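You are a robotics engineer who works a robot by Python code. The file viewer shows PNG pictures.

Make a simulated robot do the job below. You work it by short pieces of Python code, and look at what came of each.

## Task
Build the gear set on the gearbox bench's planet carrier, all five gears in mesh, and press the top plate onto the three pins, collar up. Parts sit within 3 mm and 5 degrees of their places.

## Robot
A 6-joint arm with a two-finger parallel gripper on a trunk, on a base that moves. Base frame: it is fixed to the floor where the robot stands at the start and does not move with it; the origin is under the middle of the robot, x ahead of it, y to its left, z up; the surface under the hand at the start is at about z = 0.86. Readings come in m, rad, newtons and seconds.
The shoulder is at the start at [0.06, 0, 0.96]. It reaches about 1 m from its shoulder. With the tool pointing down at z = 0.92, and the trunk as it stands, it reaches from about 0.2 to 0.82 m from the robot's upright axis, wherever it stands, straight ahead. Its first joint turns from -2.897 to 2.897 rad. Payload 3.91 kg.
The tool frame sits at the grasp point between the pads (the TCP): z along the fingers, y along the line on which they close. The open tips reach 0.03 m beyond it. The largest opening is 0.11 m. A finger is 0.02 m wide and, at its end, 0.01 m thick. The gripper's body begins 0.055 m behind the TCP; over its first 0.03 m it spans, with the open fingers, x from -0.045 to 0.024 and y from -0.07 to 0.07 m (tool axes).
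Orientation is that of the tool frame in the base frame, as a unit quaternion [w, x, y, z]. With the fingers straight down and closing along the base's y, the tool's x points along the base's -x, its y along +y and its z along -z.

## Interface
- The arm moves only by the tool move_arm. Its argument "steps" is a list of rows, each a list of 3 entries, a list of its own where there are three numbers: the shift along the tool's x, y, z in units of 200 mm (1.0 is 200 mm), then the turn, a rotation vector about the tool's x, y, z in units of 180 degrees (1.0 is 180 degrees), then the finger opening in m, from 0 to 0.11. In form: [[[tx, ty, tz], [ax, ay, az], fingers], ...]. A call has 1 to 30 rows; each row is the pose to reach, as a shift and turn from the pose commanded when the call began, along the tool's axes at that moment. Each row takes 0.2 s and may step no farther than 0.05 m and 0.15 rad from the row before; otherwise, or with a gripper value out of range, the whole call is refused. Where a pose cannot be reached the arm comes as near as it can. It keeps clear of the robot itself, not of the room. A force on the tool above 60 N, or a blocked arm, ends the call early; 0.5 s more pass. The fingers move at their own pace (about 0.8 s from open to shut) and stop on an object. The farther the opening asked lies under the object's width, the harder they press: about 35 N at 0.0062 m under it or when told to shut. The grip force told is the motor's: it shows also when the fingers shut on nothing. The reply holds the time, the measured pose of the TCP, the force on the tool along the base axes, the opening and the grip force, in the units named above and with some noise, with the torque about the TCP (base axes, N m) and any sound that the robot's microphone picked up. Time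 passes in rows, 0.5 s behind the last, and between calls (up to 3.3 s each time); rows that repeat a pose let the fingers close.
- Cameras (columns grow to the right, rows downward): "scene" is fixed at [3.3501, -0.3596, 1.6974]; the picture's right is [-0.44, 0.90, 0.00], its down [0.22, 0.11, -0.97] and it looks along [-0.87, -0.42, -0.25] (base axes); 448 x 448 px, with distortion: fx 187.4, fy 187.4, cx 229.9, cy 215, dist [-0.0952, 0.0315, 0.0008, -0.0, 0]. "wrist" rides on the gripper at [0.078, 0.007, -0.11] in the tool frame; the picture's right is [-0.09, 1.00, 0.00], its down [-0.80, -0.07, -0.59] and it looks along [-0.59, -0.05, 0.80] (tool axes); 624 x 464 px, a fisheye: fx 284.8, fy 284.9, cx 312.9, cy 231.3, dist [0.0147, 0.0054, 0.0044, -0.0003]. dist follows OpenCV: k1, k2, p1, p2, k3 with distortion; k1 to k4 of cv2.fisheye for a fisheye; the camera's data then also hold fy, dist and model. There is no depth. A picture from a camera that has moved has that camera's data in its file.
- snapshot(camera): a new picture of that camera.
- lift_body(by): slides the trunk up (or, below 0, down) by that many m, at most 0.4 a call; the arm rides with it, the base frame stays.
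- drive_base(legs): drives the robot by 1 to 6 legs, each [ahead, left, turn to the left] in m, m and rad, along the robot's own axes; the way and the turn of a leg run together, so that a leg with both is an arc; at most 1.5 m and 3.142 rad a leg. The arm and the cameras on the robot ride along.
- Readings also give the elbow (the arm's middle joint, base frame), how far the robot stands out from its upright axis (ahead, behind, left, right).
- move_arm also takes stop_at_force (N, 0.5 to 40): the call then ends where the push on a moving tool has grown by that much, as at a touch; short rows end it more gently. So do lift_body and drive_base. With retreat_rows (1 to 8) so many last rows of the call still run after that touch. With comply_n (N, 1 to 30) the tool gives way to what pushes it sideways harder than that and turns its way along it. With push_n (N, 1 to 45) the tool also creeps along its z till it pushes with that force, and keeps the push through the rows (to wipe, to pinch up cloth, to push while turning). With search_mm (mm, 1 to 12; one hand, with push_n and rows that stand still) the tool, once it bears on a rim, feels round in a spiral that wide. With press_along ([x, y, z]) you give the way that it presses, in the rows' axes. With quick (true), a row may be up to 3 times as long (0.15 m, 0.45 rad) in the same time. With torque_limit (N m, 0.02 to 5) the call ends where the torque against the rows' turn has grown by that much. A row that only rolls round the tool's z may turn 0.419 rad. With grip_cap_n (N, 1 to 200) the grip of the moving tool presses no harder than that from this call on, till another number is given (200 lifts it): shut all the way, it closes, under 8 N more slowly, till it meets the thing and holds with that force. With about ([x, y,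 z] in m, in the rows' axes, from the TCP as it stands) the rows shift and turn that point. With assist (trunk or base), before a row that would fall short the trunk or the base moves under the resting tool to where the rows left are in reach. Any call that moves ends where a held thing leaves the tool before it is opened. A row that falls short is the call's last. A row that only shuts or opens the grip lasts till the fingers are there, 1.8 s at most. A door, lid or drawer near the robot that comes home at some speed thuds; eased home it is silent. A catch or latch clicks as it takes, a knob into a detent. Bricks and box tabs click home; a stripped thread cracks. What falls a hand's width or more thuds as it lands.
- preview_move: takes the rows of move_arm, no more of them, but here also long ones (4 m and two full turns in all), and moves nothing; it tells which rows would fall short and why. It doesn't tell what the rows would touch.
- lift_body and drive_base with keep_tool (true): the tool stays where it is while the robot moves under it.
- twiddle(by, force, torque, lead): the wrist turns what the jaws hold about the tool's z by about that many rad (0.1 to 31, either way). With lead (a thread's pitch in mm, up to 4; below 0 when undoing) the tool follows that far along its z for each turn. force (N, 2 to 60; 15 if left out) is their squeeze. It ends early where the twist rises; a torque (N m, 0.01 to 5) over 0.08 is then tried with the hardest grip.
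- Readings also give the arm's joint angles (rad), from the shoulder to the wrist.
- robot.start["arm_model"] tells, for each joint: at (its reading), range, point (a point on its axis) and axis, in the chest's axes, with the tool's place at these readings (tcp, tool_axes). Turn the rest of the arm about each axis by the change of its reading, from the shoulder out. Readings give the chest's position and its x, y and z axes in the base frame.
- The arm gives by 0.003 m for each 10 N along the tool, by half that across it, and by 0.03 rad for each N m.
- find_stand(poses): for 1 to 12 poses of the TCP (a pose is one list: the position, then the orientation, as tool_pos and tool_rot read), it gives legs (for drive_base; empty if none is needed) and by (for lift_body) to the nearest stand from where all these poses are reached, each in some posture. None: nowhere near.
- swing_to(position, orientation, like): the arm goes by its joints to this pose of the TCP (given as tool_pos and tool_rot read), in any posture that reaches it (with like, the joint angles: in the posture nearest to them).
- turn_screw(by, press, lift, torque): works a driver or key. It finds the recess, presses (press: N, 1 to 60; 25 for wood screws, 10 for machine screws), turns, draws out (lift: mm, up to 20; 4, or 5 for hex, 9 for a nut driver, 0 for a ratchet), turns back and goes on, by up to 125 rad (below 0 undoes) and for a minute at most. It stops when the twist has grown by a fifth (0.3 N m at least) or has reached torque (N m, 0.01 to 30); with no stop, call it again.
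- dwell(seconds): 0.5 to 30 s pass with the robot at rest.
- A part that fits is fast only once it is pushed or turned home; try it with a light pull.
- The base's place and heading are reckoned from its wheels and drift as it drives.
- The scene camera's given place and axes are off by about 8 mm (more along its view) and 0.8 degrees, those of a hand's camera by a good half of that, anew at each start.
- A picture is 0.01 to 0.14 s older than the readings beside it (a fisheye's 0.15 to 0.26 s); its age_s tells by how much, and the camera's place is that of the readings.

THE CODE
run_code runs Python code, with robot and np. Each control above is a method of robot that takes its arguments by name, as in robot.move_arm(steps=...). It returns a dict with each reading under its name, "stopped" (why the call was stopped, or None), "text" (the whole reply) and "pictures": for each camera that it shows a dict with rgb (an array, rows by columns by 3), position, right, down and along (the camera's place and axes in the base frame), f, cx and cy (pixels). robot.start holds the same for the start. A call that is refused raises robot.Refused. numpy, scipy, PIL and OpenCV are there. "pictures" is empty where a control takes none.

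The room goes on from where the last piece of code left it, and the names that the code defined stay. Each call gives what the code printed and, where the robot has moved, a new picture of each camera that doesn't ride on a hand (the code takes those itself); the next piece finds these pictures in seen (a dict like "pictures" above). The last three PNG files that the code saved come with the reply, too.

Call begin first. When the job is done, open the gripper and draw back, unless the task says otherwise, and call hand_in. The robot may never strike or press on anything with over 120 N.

Request:
begin()

```text
The code runs in /workdir/runs/start0.
time: 0.0
tool_pos: [0.2708, -0.3129, 1.1506]
tool_rot: [0.0, 0.0, 1.0, 0.0]
ft_force: [0.0, -0.3, 0.0]
torque: [-0.01, 0.0, 0.0]
gripper_width: 0.11
gripper_force: 0.1
joint angles: [0.801, 0.136, 0.0, 1.398, 0.0, 1.606, -0.801]
elbow: [0.066, -0.0084, 1.3926]
trunk travel left (down, up): [-0.375, 0.165]
robot x, y, heading: [-0.0023, 0.0014, 0.001]
stands out: [0.365, 0.28, 0.28, 0.382]
chest position: [0.0004, -0.0013, 0.9602]
chest axes: [[1.0, 0.0, 0.0], [0.0, 1.0, 0.0007], [0.0, -0.0007, 1.0]]
at 0 s; pictures: scene
```

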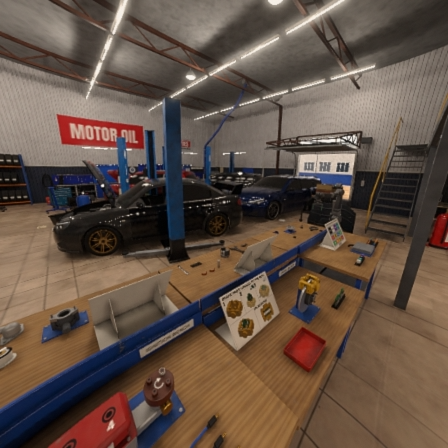

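```python
from PIL import Image
print({k:v for k,v in robot.start.items() if k not in ('pictures','text')})
print(robot.start['pictures'].keys())
r=robot.snapshot(camera='wrist')
p=r['pictures']['wrist']
print({k:v for k,v in p.items() if k!='rgb'})
Image.fromarray(p['rgb']).resize((1248,928),Image.LANCZOS).save('w.png')
s=robot.start['pictures']['scene']
print({k:v for k,v in s.items() if k!='rgb'})
Image.fromarray(s['rgb']).resize((1344,1344),Image.LANCZOS).save('s.png')
```

```text
{'stopped': None, 'time': 0.0, 'tool_pos': [0.2708, -0.3129, 1.1506], 'tool_rot': [0.0, 0.0, 1.0, 0.0], 'ft_force': [0.0, -0.3, 0.0], 'torque': [-0.01, 0.0, 0.0], 'gripper_width': 0.11, 'gripper_force': 0.1, 'joint angles': [0.801, 0.136, 0.0, 1.398, 0.0, 1.606, -0.801], 'elbow': [0.066, -0.0084, 1.3926], 'trunk travel left (down, up)': [-0.375, 0.165], 'robot x, y, heading': [-0.0023, 0.0014, 0.001], 'stands out': [0.365, 0.28, 0.28, 0.382], 'chest position': [0.0004, -0.0013, 0.9602], 'chest axes': [[1.0, 0.0, 0.0], [0.0, 1.0, 0.0007], [0.0, -0.0007, 1.0]], 'arm_model': {'at': [0.80163, 0.13666, 0.0, 1.39888, -0.00017, 1.60605, -0.80163], 'range': [[-2.86234, 2.86234], [-1.46608, 2.05949], [0.0, 0.0], [0.03491, 2.6529], [-2.86234, 2.86234], [-2.00713, 2.00713], [-3.00197, 3.00197]], 'point': [[0.06, 0.0005, -0.1799], [0.06, 0.0007, 0.0001], [0.0722, -0.0119, 0.1279], [0.0663, -0.0055, 0.4329], [0.1476, -0.0896, 0.3871], [0.271, -0.3106, 0.3959], [0.271, -0.3107, 0.3259]], 'axis': [[0.0, -0.0007, -1.0], [0.7185, 0.6955, -0.0005], [0.0, 0.0, 0.0], [0.7185, 0.6955, -0.0005], [0.6951, -0.718, 0.0357], [0.7185, 0.6955, -0.0006], [-0.0001, -0.0007, -1.0]], 'slides': [False, False, False, False, False, False, False], 'tcp': [0.2709, -0.3108, 0.1909], 'tool_axes': [[-1.0, 0.0, 0.0001], [0.0, 1.0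, -0.0007], [-0.0001, -0.0007, -1.0]]}}
dict_keys(['scene', 'wrist'])
{'position': array([ 0.1934, -0.3051,  1.2603]), 'right': array([0.0894, 0.996 , 0.0026]), 'down': array([ 0.8003, -0.0733,  0.5951]), 'along': array([ 0.5929, -0.0511, -0.8036]), 'f': 284.8, 'cx': 312.9, 'cy': 231.3, 'fy': 284.9, 'dist': array([ 0.0147,  0.0054,  0.0044, -0.0003]), 'model': 'fisheye', 'age_s': 0.182}
{'position': array([ 3.3501, -0.3596,  1.6974]), 'right': array([-0.4382,  0.8989,  0.    ]), 'down': array([ 0.2242,  0.1093, -0.9684]), 'along': array([-0.8705, -0.4243, -0.2494]), 'f': 187.4, 'cx': 229.9, 'cy': 215.0, 'fy': 187.4, 'dist': array([-0.0952,  0.0315,  0.0008, -0.    ,  0.    ]), 'model': 'radial', 'age_s': 0.057}
at 0 s; pictures: w.png, s.png
```

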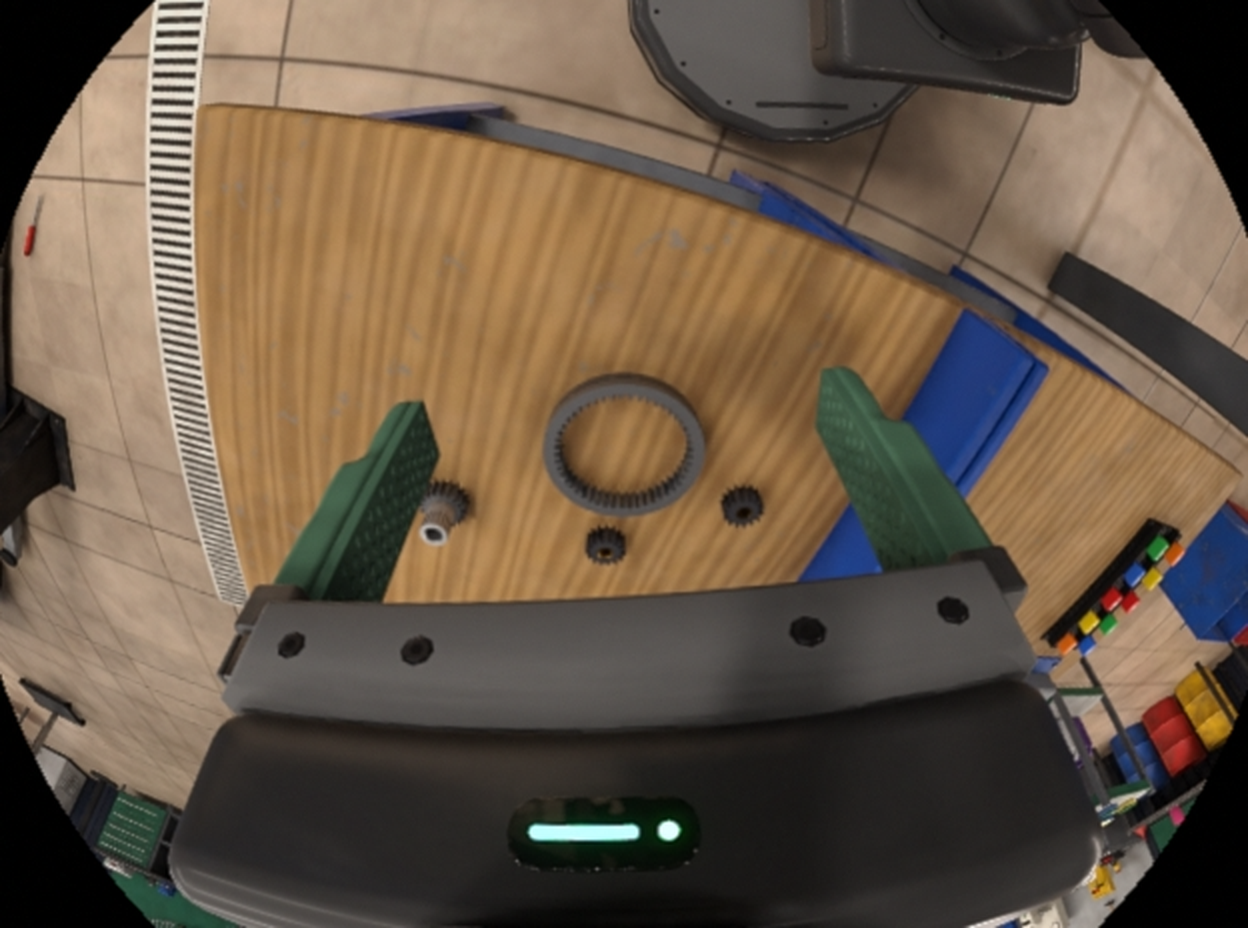

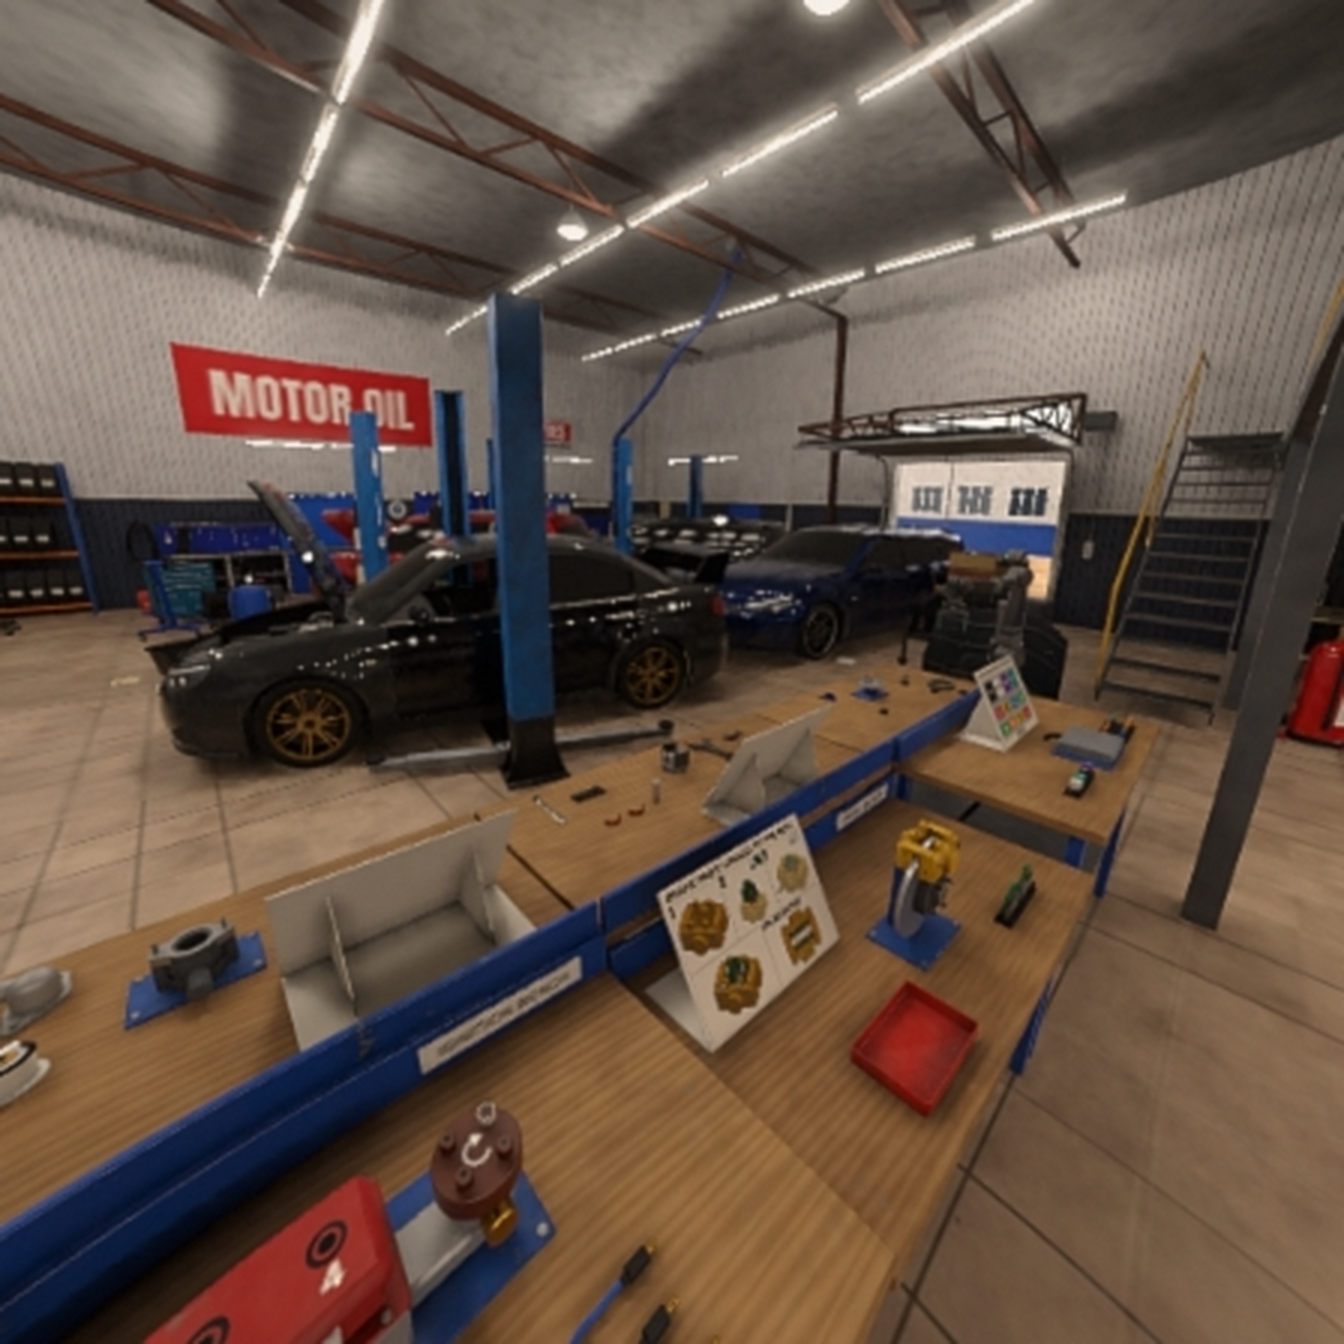

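```python
import cv2, time
from scipy.spatial.transform import Rotation as Rot
from PIL import Image, ImageDraw
np.set_printoptions(precision=4, suppress=True, linewidth=160)
def q2R(q): return Rot.from_quat([q[1],q[2],q[3],q[0]]).as_matrix()
def R2q(R):
    q=Rot.from_matrix(R).as_quat(); return [q[3],q[0],q[1],q[2]]
R0=np.array([[-1,0,0],[0,1,0],[0,0,-1.]])
def Rz(a): return Rot.from_rotvec([0,0,a]).as_matrix()
def Ry(a): return Rot.from_rotvec([0,a,0]).as_matrix()
def Rx(a): return Rot.from_rotvec([a,0,0]).as_matrix()
def Rdown(yaw_deg): return Rz(np.radians(yaw_deg))@R0
def project(p,P):
    P=np.asarray(P,float); d=P-p['position']
    x=d@p['right']; y=d@p['down']; z=d@p['along']
    k=p['dist']
    if p['model']=='fisheye':
        r=np.hypot(x,y); th=np.arctan2(r,z)
        td=th*(1+k[0]*th**2+k[1]*th**4+k[2]*th**6+k[3]*th**8)
        s=td/np.maximum(r,1e-12)
        return np.stack([p['f']*x*s+p['cx'],p['fy']*y*s+p['cy']],-1)
    x=x/z;y=y/z;r2=x*x+y*y
    s=1+k[0]*r2+k[1]*r2**2+k[4]*r2**3
    xd=x*s+2*k[2]*x*y+k[3]*(r2+2*x*x); yd=y*s+k[2]*(r2+2*y*y)+2*k[3]*x*y
    return np.stack([p['f']*xd+p['cx'],p['fy']*yd+p['cy']],-1)
def ray(p,uv):
    uv=np.asarray(uv,float)
    x=(uv[...,0]-p['cx'])/p['f']; y=(uv[...,1]-p['cy'])/p['fy']; k=p['dist']
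    if p['model']=='fisheye':
        td=np.hypot(x,y); th=td.copy()
        for _ in range(20):
            th=td/(1+k[0]*th**2+k[1]*th**4+k[2]*th**6+k[3]*th**8)
        s=np.sin(th)/np.maximum(td,1e-12)
        return (x*s)[...,None]*p['right']+(y*s)[...,None]*p['down']+np.cos(th)[...,None]*p['along']
    K=np.array([[p['f'],0,p['cx']],[0,p['fy'],p['cy']],[0,0,1]])
    u=cv2.undistortPoints(uv.reshape(-1,1,2),K,np.array(k)).reshape(uv.shape)
    d=u[...,0:1]*p['right']+u[...,1:2]*p['down']+p['along']
    return d/np.linalg.norm(d,axis=-1,keepdims=True)
def back(p,uv,z):
    d=ray(p,uv); t=(z-p['position'][2])/d[...,2]
    return p['position']+np.asarray(t)[...,None]*d
def topview(p,c,half,z,n=900,grid=0.05,save=None,gain=1.0):
    # picture: up=+x, left=+y
    a=np.linspace(half,-half,n)
    X,Y=np.meshgrid(c[0]+a,c[1]+a,indexing='ij')
    uv=project(p,np.stack([X,Y,np.full_like(X,z)],-1)).astype(np.float32)
    im=cv2.remap(p['rgb'],uv[...,0],uv[...,1],cv2.INTER_CUBIC)
    if gain!=1: im=(255*(im/255.)**(1/gain)).astype(np.uint8)
    if grid:
        I=Image.fromarray(im); d=ImageDraw.Draw(I)
        for g in np.arange(np.ceil((c[0]-half)/grid),np.floor((c[0]+half)/grid)+1)*grid:
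            v=(c[0]+half-g)/(2*half)*(n-1); d.line([(0,v),(14,v)],fill=(0,255,255)); d.text((16,v-5),'%.3f'%g,fill=(0,255,255))
            for h in np.arange(np.ceil((c[1]-half)/grid),np.floor((c[1]+half)/grid)+1)*grid:
                u=(c[1]+half-h)/(2*half)*(n-1); d.line([(u-3,v),(u+3,v)],fill=(0,255,255)); d.line([(u,v-3),(u,v+3)],fill=(0,255,255))
        for h in np.arange(np.ceil((c[1]-half)/grid),np.floor((c[1]+half)/grid)+1)*grid:
            u=(c[1]+half-h)/(2*half)*(n-1); d.text((u-15,2),'%.3f'%h,fill=(0,255,255))
        im=np.array(I)
    if save: Image.fromarray(im).save(save)
    return im
topview(p,[0.25,-0.35],0.35,0.86,save='t.png');
print(r['text'])
```

```text
taken
at 0 s; pictures: t.png
```

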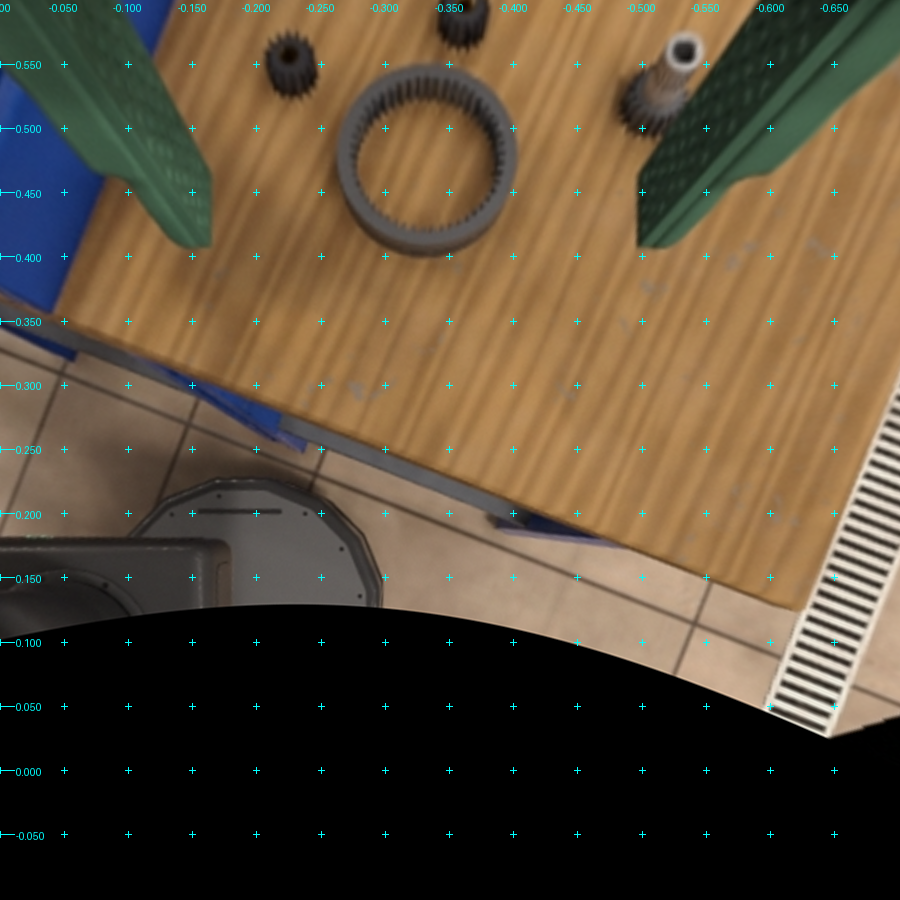

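```python
class S: pass
st=S(); st.r=robot.start; st.grip=0.11
def upd(r):
    if 'tool_pos' in r: st.r=r
    return r
def pose(): return np.array(st.r['tool_pos']),q2R(st.r['tool_rot'])
def brief(r=None):
    r=r or st.r
    R=q2R(r['tool_rot']); e=Rot.from_matrix(R@R0.T).as_euler('xyz',degrees=True)
    print('t',r['time'],'pos',r['tool_pos'],'rpy',np.round(e,2),'F',r['ft_force'],'T',r['torque'],'w',r['gripper_width'],'gf',r['gripper_force'],'stop',r['stopped'])
def rows_rel(dp,rv,g,step=0.04,astep=0.12,nmin=1):
    n=max(nmin,int(np.ceil(np.linalg.norm(dp)/step)),int(np.ceil(np.linalg.norm(rv)/astep)))
    return [[list(map(float,dp*(i/n)/0.2)),list(map(float,rv*(i/n)/np.pi)),float(g)] for i in range(1,n+1)]
def goto(P=None,R=None,g=None,step=0.04,astep=0.12,hold=0,quiet=False,**kw):
    p0,Rc=pose()
    P=p0 if P is None else np.array(P,float); R=Rc if R is None else R
    if g is not None: st.grip=g
    dp=Rc.T@(P-p0); rv=Rot.from_matrix(Rc.T@R).as_rotvec()
    rows=rows_rel(dp,rv,st.grip,step,astep)
    rows+= [rows[-1]]*hold
    assert len(rows)<=30,len(rows)
    r=upd(robot.move_arm(steps=rows,**kw))
    if not quiet: brief(r)
    return r
shots={}
def snap(name=None,save=None,scale=2):
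    p=robot.snapshot(camera='wrist')['pictures']['wrist']
    p['tool']=pose(); p['w']=st.r['gripper_width']
    if name: shots[name]=p
    if save: Image.fromarray(p['rgb']).resize((624*scale,464*scale),Image.LANCZOS).save(save)
    return p
shots['s0']=p
r=goto([0.55,-0.42,1.22],Rdown(-22),hold=2)
print(r['text'])
p=snap('s1','w.png')
topview(p,[0.7,-0.45],0.4,0.86,save='t.png');
```

```text
t 2.8 pos [0.5185, -0.406, 1.2096] rpy [ -0.21  -0.15 -19.34] F [-0.1, 0.4, 0.6] T [0.02, 0.0, -0.01] w 0.11 gf 0.0 stop None
time: 2.8
tool_pos: [0.5185, -0.406, 1.2096]
tool_rot: [0.001, 0.168, 0.986, -0.002]
ft_force: [-0.1, 0.4, 0.6]
torque: [0.02, 0.0, -0.01]
gripper_width: 0.11
gripper_force: 0.0
joint angles: [0.616, 0.754, 0.0, 0.374, -0.003, 2.007, -0.281]
elbow: [0.2722, -0.1494, 1.3035]
out of reach, approached as far as the arm can: row 8 (row 8: joint 5 at its end (1 is at the shoulder); short by 0.039 m and 0.052 rad)
joints allow a turn about the tool's z of: [3.142, -2.618]
trunk travel left (down, up): [-0.375, 0.165]
robot x, y, heading: [-0.0023, 0.0014, 0.001]
stands out: [0.611, 0.28, 0.28, 0.475]
chest position: [0.0007, -0.0011, 0.9603]
chest axes: [[1.0, 0.0, -0.0011], [0.0, 1.0, 0.0013], [0.0011, -0.0013, 1.0]]
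at 3 s; pictures: scene, w.png, t.png
```

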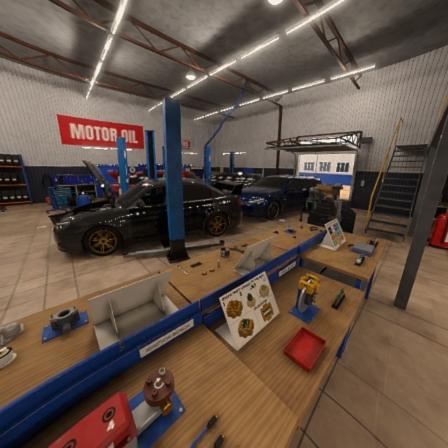

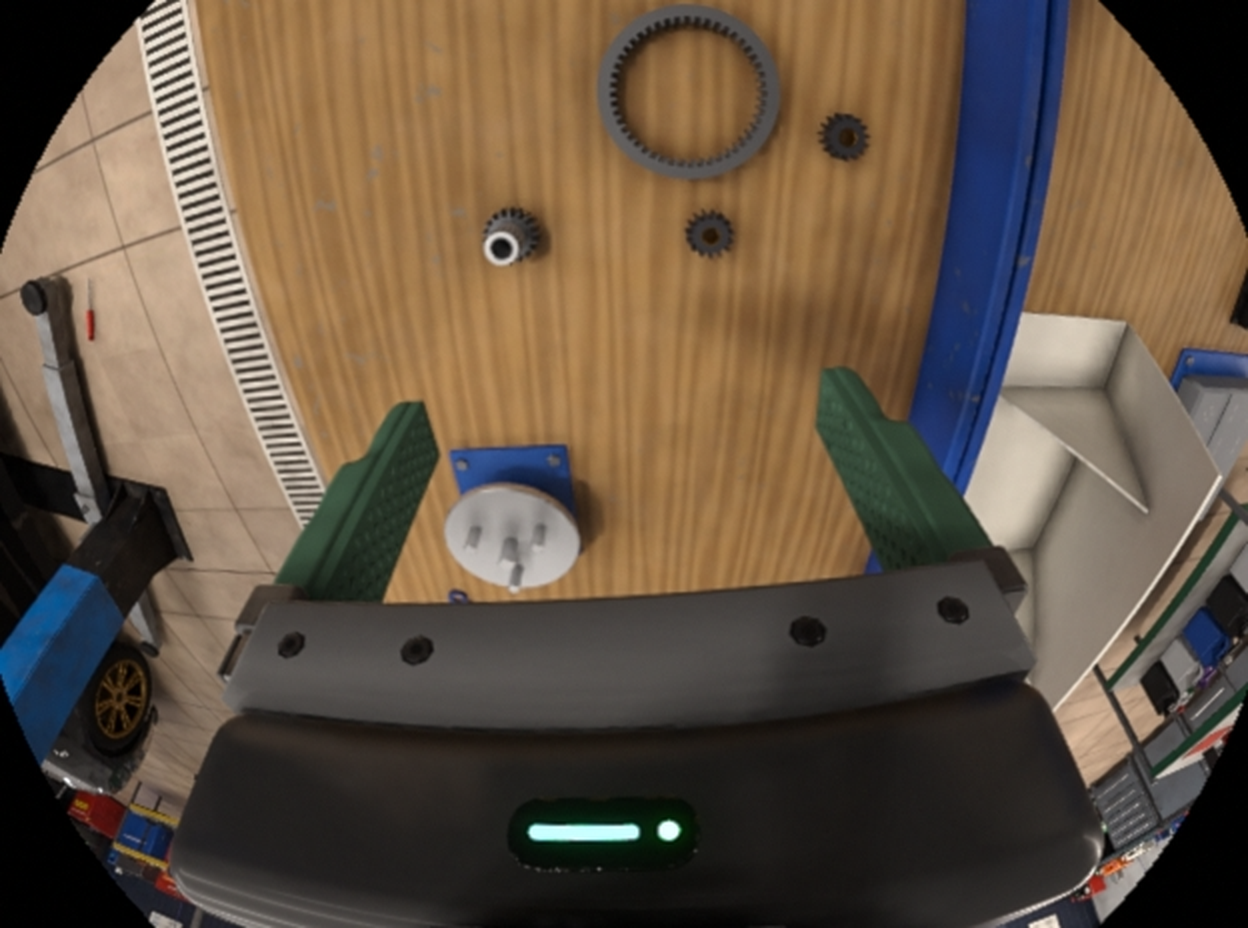

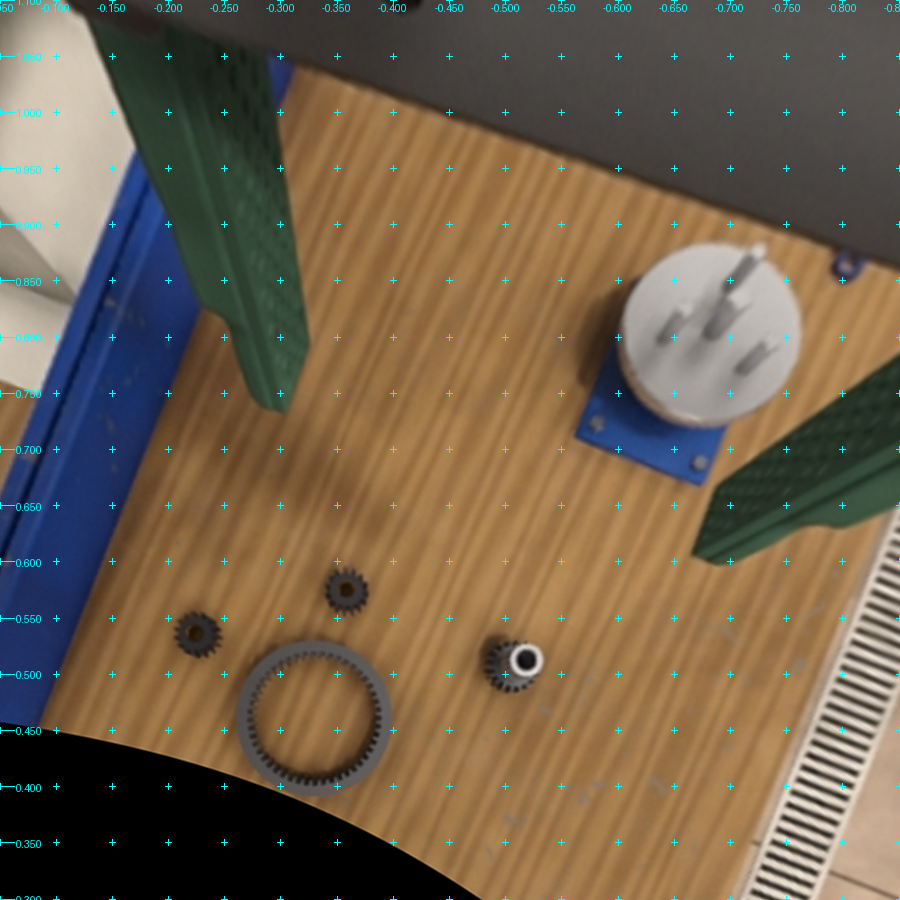

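```python
Rt=Rz(np.radians(-35))@Ry(np.radians(-35))@R0
r=goto([0.55,-0.45,1.25],Rt,hold=2)
print(r['text'])
p=snap('s2','w.png')
topview(p,[0.9,-0.7],0.55,0.86,save='t.png',grid=0.1);
```

```text
t 5.0 pos [0.549, -0.4471, 1.2506] rpy [  0.32 -35.16 -34.88] F [-0.3, -0.3, -0.6] T [0.01, 0.06, 0.03] w 0.11 gf 0.0 stop None
time: 5.0
tool_pos: [0.549, -0.4471, 1.2506]
tool_rot: [0.289, 0.285, 0.91, -0.088]
ft_force: [-0.3, -0.3, -0.6]
mean force: [0.16, -0.21, -0.54]
torque: [0.01, 0.06, 0.03]
gripper_width: 0.11
gripper_force: 0.0
joint angles: [0.651, 0.548, 0.0, 0.695, 0.03, 1.286, -0.042]
elbow: [0.2031, -0.1092, 1.3541]
joints allow a turn about the tool's z of: [2.967, -2.967]
trunk travel left (down, up): [-0.375, 0.165]
robot x, y, heading: [-0.0023, 0.0014, 0.001]
stands out: [0.606, 0.28, 0.28, 0.514]
chest position: [0.0005, -0.001, 0.9603]
chest axes: [[1.0, 0.0, -0.0009], [0.0, 1.0, 0.0012], [0.0009, -0.0012, 1.0]]
at 5 s; pictures: scene, w.png, t.png
```

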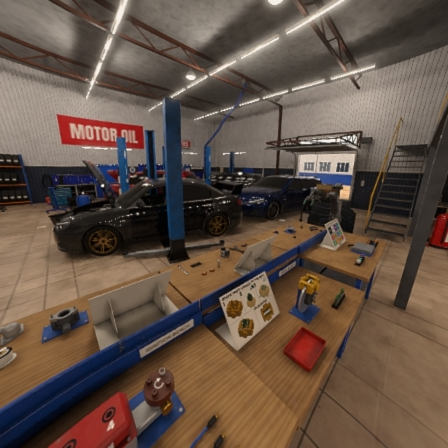

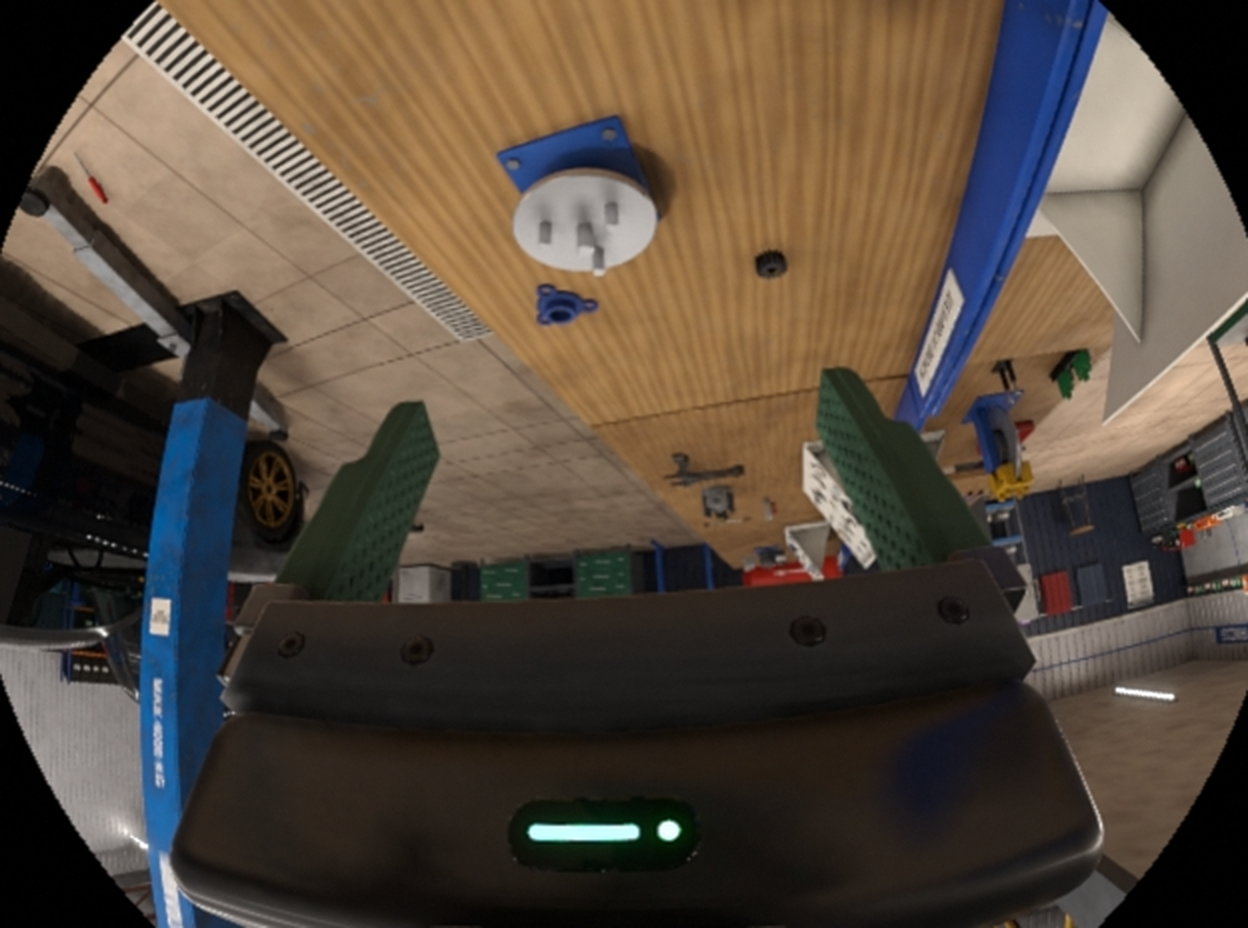

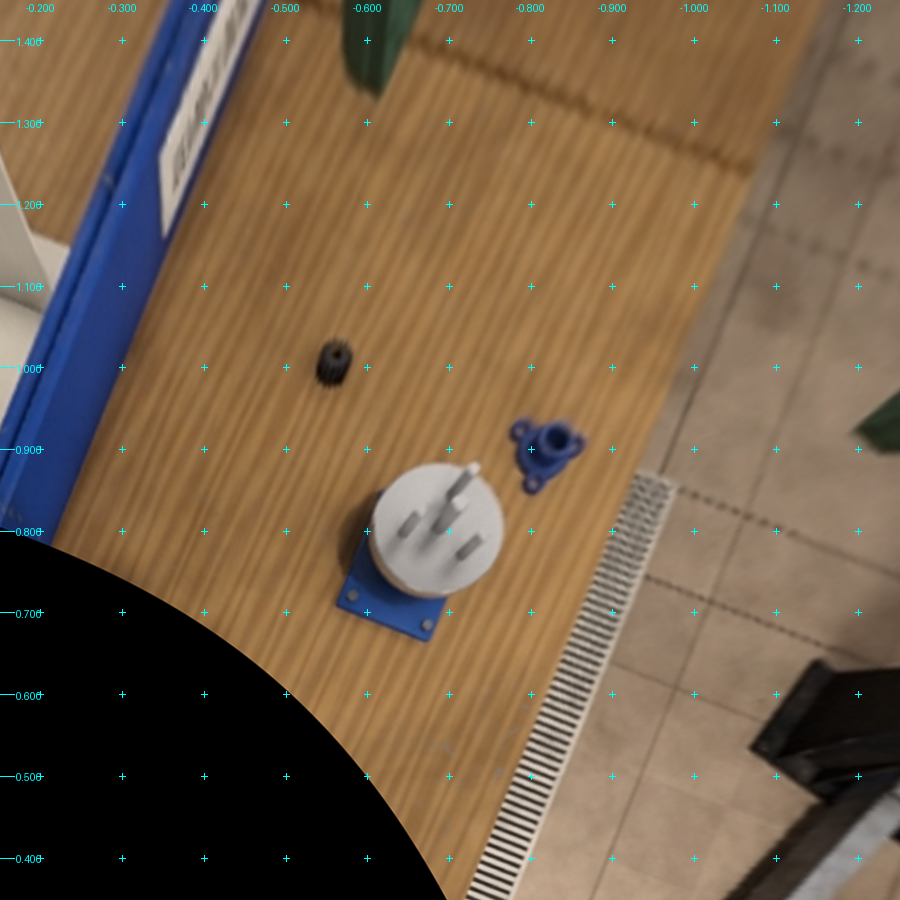

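```python
r=goto([0.27,-0.40,1.25],Rz(np.radians(-60))@Ry(np.radians(-15))@R0,hold=2)
r=goto([0.05,-0.5,1.25],Rz(np.radians(-90))@Ry(np.radians(-15))@R0,hold=2)
print(r['text'])
p=snap('s3','w.png')
topview(p,[0.0,-1.0],1.5,0.0,save='t.png',grid=0.25);
topview(shots['s2'],[0.5,-1.5],1.5,0.0,save='t2.png',grid=0.25);
```

```text
t 7.7 pos [0.2683, -0.3988, 1.2499] rpy [ -0.23 -14.74 -60.13] F [0.0, 0.1, 0.1] T [0.01, -0.01, -0.01] w 0.11 gf 0.0 stop None
t 9.7 pos [0.0491, -0.4988, 1.2509] rpy [ -0.14 -14.95 -90.14] F [0.3, 0.3, 0.1] T [-0.02, -0.03, 0.01] w 0.11 gf 0.0 stop None
time: 9.7
tool_pos: [0.0491, -0.4988, 1.2509]
tool_rot: [0.091, 0.702, 0.7, -0.093]
ft_force: [0.3, 0.3, 0.1]
mean force: [-0.84, -0.37, 0.23]
torque: [-0.02, -0.03, 0.01]
gripper_width: 0.11
gripper_force: 0.0
joint angles: [1.449, 0.307, 0.0, 0.955, -0.033, 1.618, 0.117]
elbow: [0.0691, -0.0834, 1.3849]
joints allow a turn about the tool's z of: [2.793, -2.967]
trunk travel left (down, up): [-0.375, 0.165]
robot x, y, heading: [-0.0023, 0.0014, 0.001]
stands out: [0.28, 0.28, 0.28, 0.528]
chest position: [-0.0002, -0.0021, 0.9589]
chest axes: [[1.0, 0.0, 0.0004], [0.0, 1.0, 0.0012], [-0.0004, -0.0012, 1.0]]
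at 10 s; pictures: scene, w.png, t.png, t2.png
```

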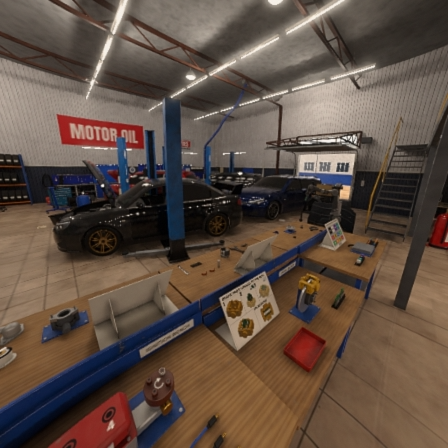

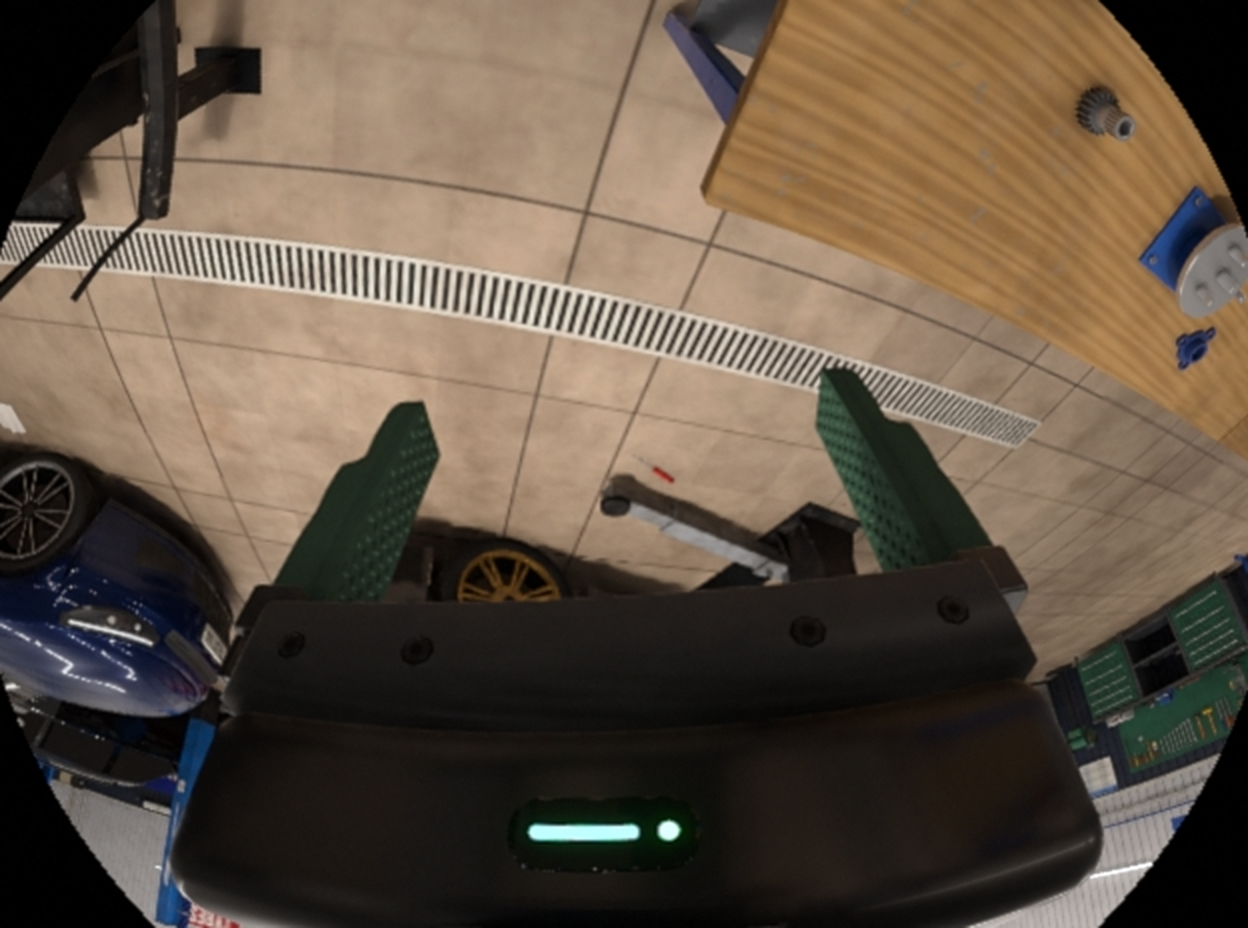

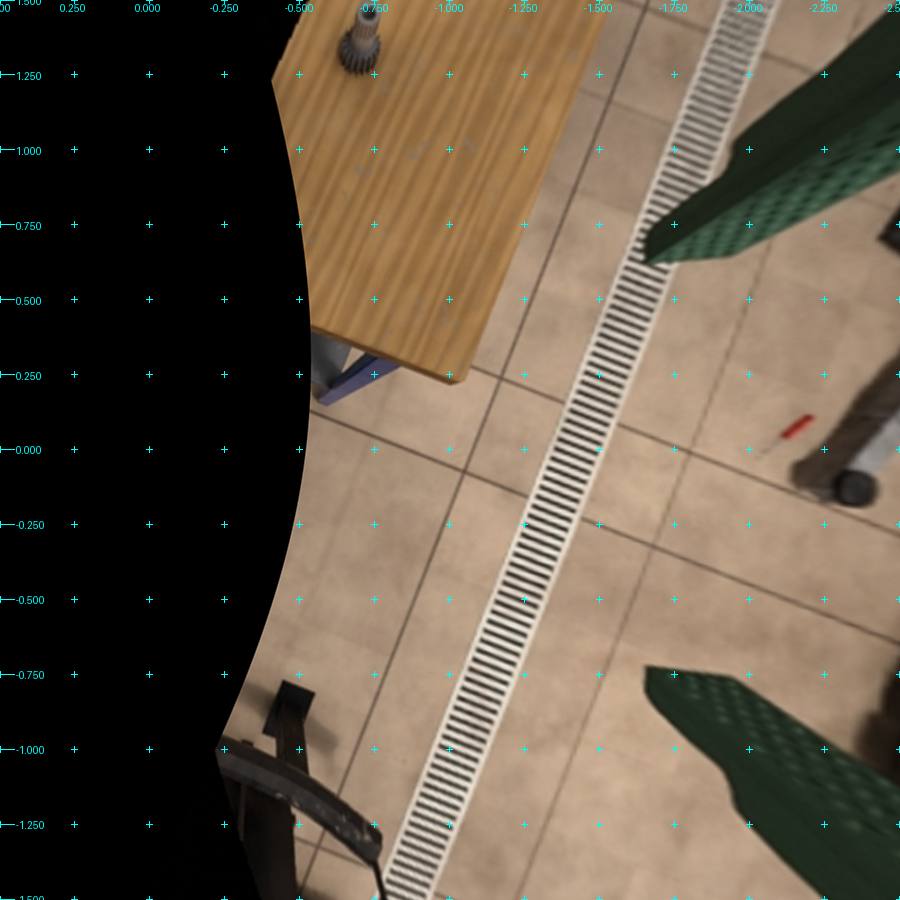

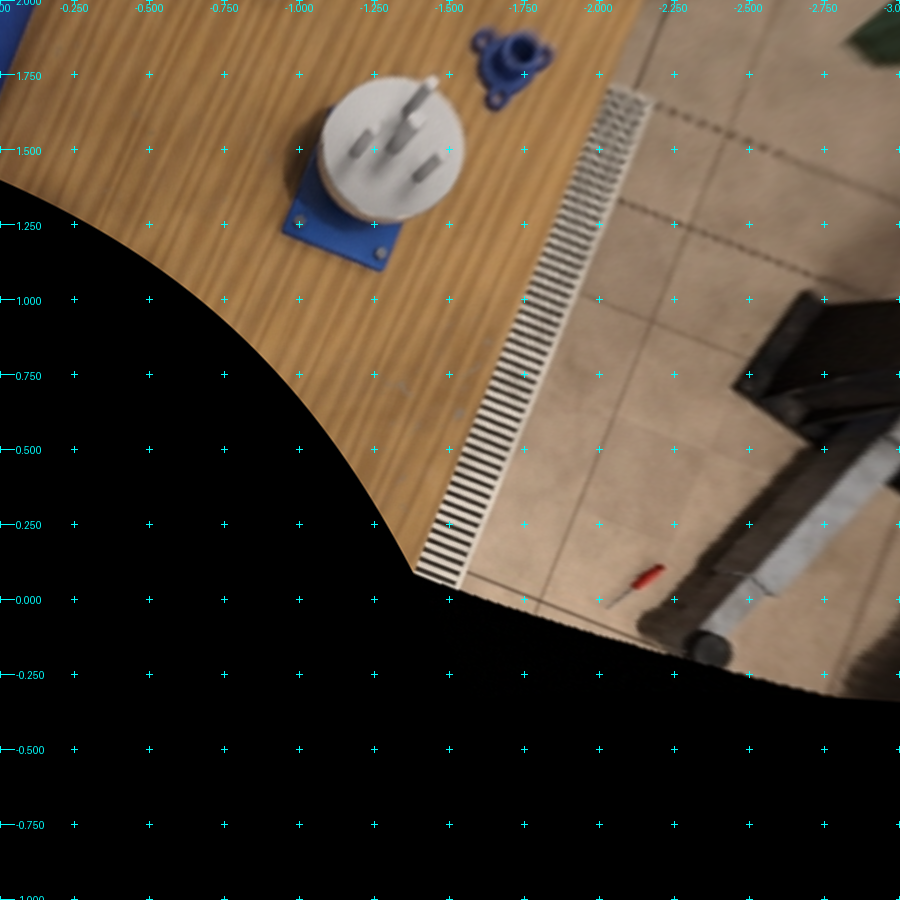

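```python
r=goto([-0.15,-0.35,1.25],Rz(np.radians(-140))@Ry(np.radians(0))@R0,hold=2)
p=snap('s4','w.png')
for i in range(4):
    q=snap(); print(q['position'],q['along'],q['right'],q['age_s'])
topview(p,[-0.5,-0.5],1.2,0.0,save='t.png',grid=0.25);
```

```text
t 12.7 pos [-0.1494, -0.3531, 1.2449] rpy [   0.44    0.21 -139.87] F [0.4, 0.6, -0.4] T [-0.02, -0.03, 0.01] w 0.11 gf 0.0 stop None
[-0.0861 -0.3089  1.3557] [-0.4805 -0.3433 -0.807 ] [ 0.5736 -0.8191  0.0069] 0.185
[-0.0861 -0.3089  1.3557] [-0.4805 -0.3433 -0.807 ] [ 0.5736 -0.8191  0.0069] 0.185
[-0.0861 -0.3089  1.3557] [-0.4805 -0.3433 -0.807 ] [ 0.5736 -0.8191  0.0069] 0.185
[-0.0861 -0.3089  1.3557] [-0.4805 -0.3433 -0.807 ] [ 0.5736 -0.8191  0.0069] 0.185
at 13 s; pictures: scene, w.png, t.png
```

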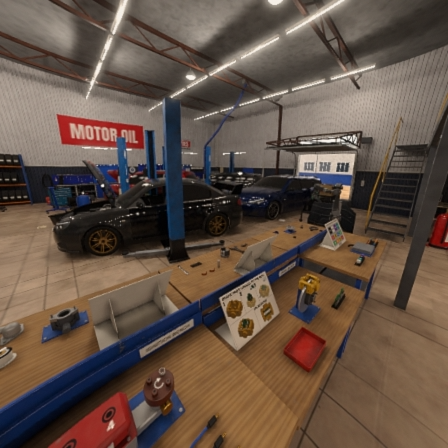

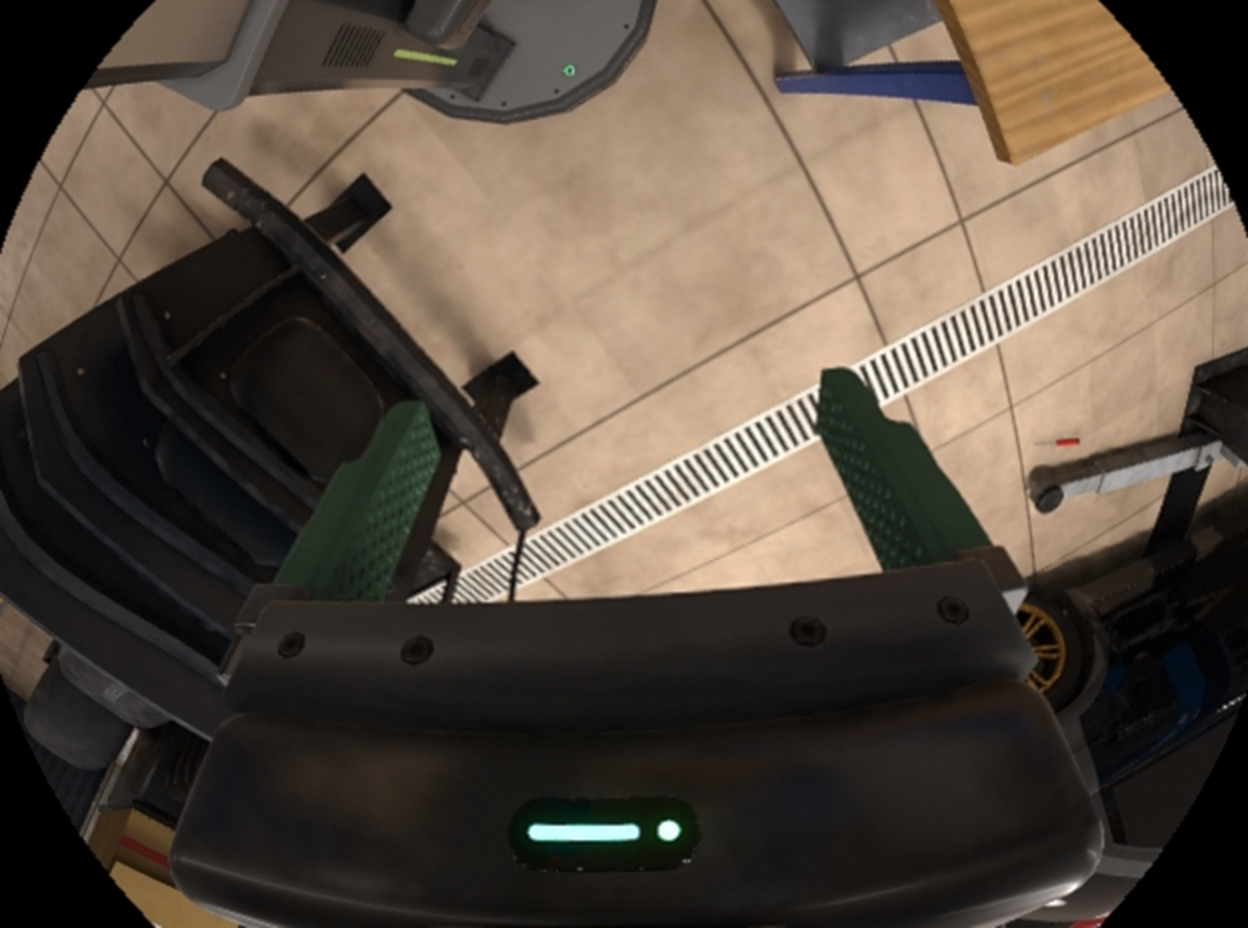

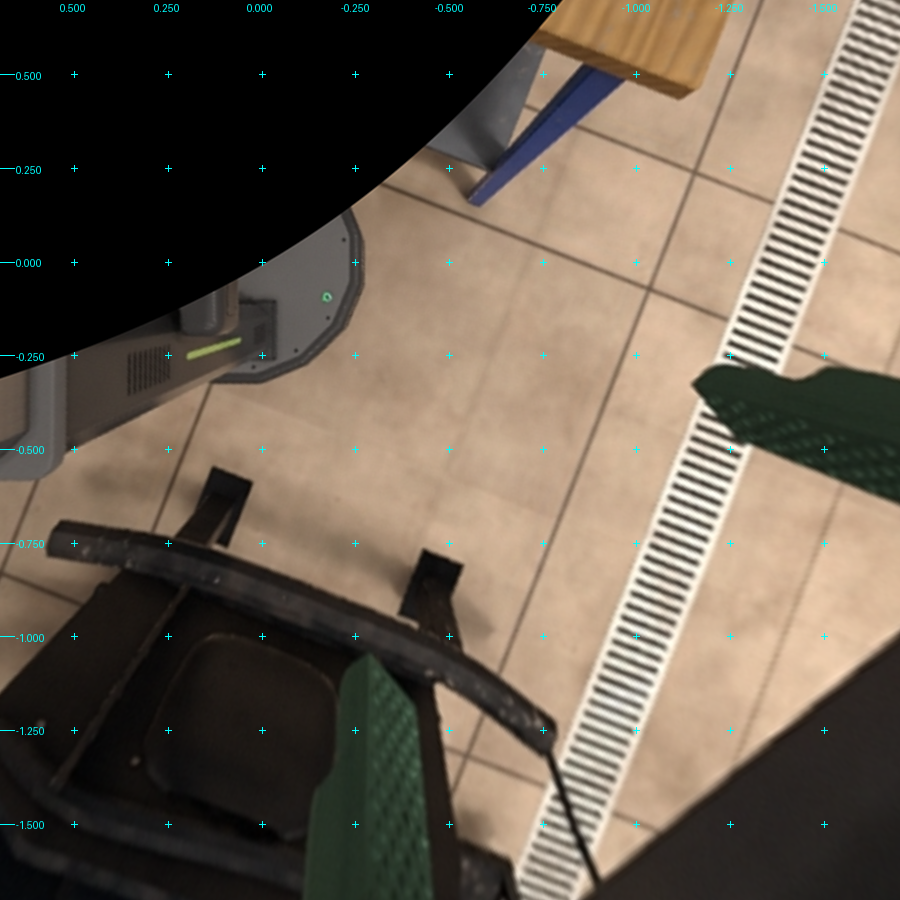

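```python
r=goto([0.1,-0.42,1.22],Rdown(-80))
r=goto([0.42,-0.33,1.12],Rdown(-25))
r=goto([0.50,-0.32,1.0],Rdown(-25),hold=3)
print(r['text'])
for i in range(6):
    r=upd(robot.dwell(seconds=0.5)); brief(); q=snap(); print('   ',q['position'],q['along'],q['right'],q['age_s'],r['joint angles'],r['chest position'])
p=snap('c0','w.png')
topview(p,[0.52,-0.32],0.14,0.875,save='t.png',grid=0.05,gain=1.4);
```

```text
t 15.7 pos [0.0983, -0.4159, 1.2225] rpy [ -0.4    0.12 -80.02] F [-0.2, -0.3, 0.6] T [0.0, 0.04, -0.02] w 0.11 gf 0.0 stop None
t 18.7 pos [0.4214, -0.3329, 1.1209] rpy [ -0.09  -0.14 -24.96] F [-0.2, 0.5, -0.2] T [0.02, -0.02, 0.02] w 0.11 gf 0.1 stop None
t 20.4 pos [0.5004, -0.3219, 1.0001] rpy [ -0.09  -0.14 -24.96] F [-0.3, 0.1, -0.8] T [-0.03, 0.04, -0.05] w 0.11 gf 0.1 stop None
time: 20.4
tool_pos: [0.5004, -0.3219, 1.0001]
tool_rot: [0.001, 0.216, 0.976, -0.001]
ft_force: [-0.3, 0.1, -0.8]
mean force: [-0.02, 0.06, -0.24]
torque: [-0.03, 0.04, -0.05]
gripper_width: 0.11
gripper_force: 0.1
joint angles: [0.51, 0.604, 0.0, 1.215, -0.002, 1.319, -0.077]
elbow: [0.2359, -0.0978, 1.343]
joints allow a turn about the tool's z of: [2.967, -2.793]
trunk travel left (down, up): [-0.375, 0.165]
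robot x, y, heading: [-0.0023, 0.0014, 0.001]
stands out: [0.582, 0.28, 0.28, 0.39]
chest position: [0.0009, -0.0002, 0.9599]
chest axes: [[1.0, 0.0, -0.001], [0.0, 1.0, 0.001], [0.001, -0.001, 1.0]]
t 20.9 pos [0.5005, -0.3219, 1.0002] rpy [ -0.09  -0.14 -24.96] F [-0.1, 0.2, -0.1] T [-0.01, -0.04, -0.02] w 0.11 gf 0.0 stop None
    [ 0.4318 -0.282   1.1104] [ 0.5156 -0.2975 -0.8035] [ 0.498   0.8672 -0.0017] 0.173 [0.51, 0.604, 0.0, 1.215, -0.002, 1.319, -0.077] [0.0009, -0.0002, 0.9599]
t 21.4 pos [0.5005, -0.3219, 1.0002] rpy [ -0.09  -0.14 -24.96] F [-0.1, 0.2, -0.1] T [0.02, 0.03, -0.04] w 0.11 gf 0.0 stop None
    [ 0.4318 -0.2821  1.1104] [ 0.5156 -0.2976 -0.8035] [ 0.498   0.8672 -0.0017] 0.183 [0.51, 0.604, 0.0, 1.215, -0.002, 1.319, -0.077] [0.0009, -0.0002, 0.9599]
t 21.9 pos [0.5005, -0.3219, 1.0002] rpy [ -0.09  -0.14 -24.96] F [0.3, -0.2, 1.0] T [0.06, -0.03, 0.03] w 0.11 gf 0.1 stop None
    [ 0.4318 -0.2821  1.1104] [ 0.5156 -0.2976 -0.8035] [ 0.498   0.8672 -0.0017] 0.193 [0.51, 0.604, 0.0, 1.215, -0.002, 1.319, -0.077] [0.0009, -0.0002, 0.9599]
t 22.4 pos [0.5005, -0.3219, 1.0002] rpy [ -0.09  -0.14 -24.96] F [0.1, -0.1, 0.0] T [-0.01, -0.04, -0.02] w 0.11 gf 0.0 stop None
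    [ 0.4318 -0.2821  1.1104] [ 0.5156 -0.2976 -0.8035] [ 0.498   0.8672 -0.0017] 0.203 [0.51, 0.604, 0.0, 1.215, -0.002, 1.319, -0.077] [0.0009, -0.0002, 0.9599]
t 22.9 pos [0.5005, -0.3219, 1.0002] rpy [ -0.09  -0.14 -24.96] F [0.3, -0.7, 0.2] T [0.0, 0.04, 0.01] w 0.11 gf 0.1 stop None
    [ 0.4318 -0.2821  1.1104] [ 0.5156 -0.2976 -0.8035] [ 0.498   0.8672 -0.0017] 0.179 [0.51, 0.604, 0.0, 1.215, -0.002, 1.319, -0.077] [0.0009, -0.0002, 0.9599]
t 23.4 pos [0.5005, -0.3219, 1.0002] rpy [ -0.09  -0.14 -24.96] F [1.1, -0.1, -0.6] T [-0.01, 0.0, -0.02] w 0.11 gf 0.2 stop None
    [ 0.4318 -0.2821  1.1104] [ 0.5156 -0.2976 -0.8035] [ 0.498   0.8672 -0.0017] 0.189 [0.51, 0.604, 0.0, 1.215, -0.002, 1.319, -0.077] [0.0009, -0.0002, 0.9599]
at 23 s; pictures: scene, w.png, t.png
```

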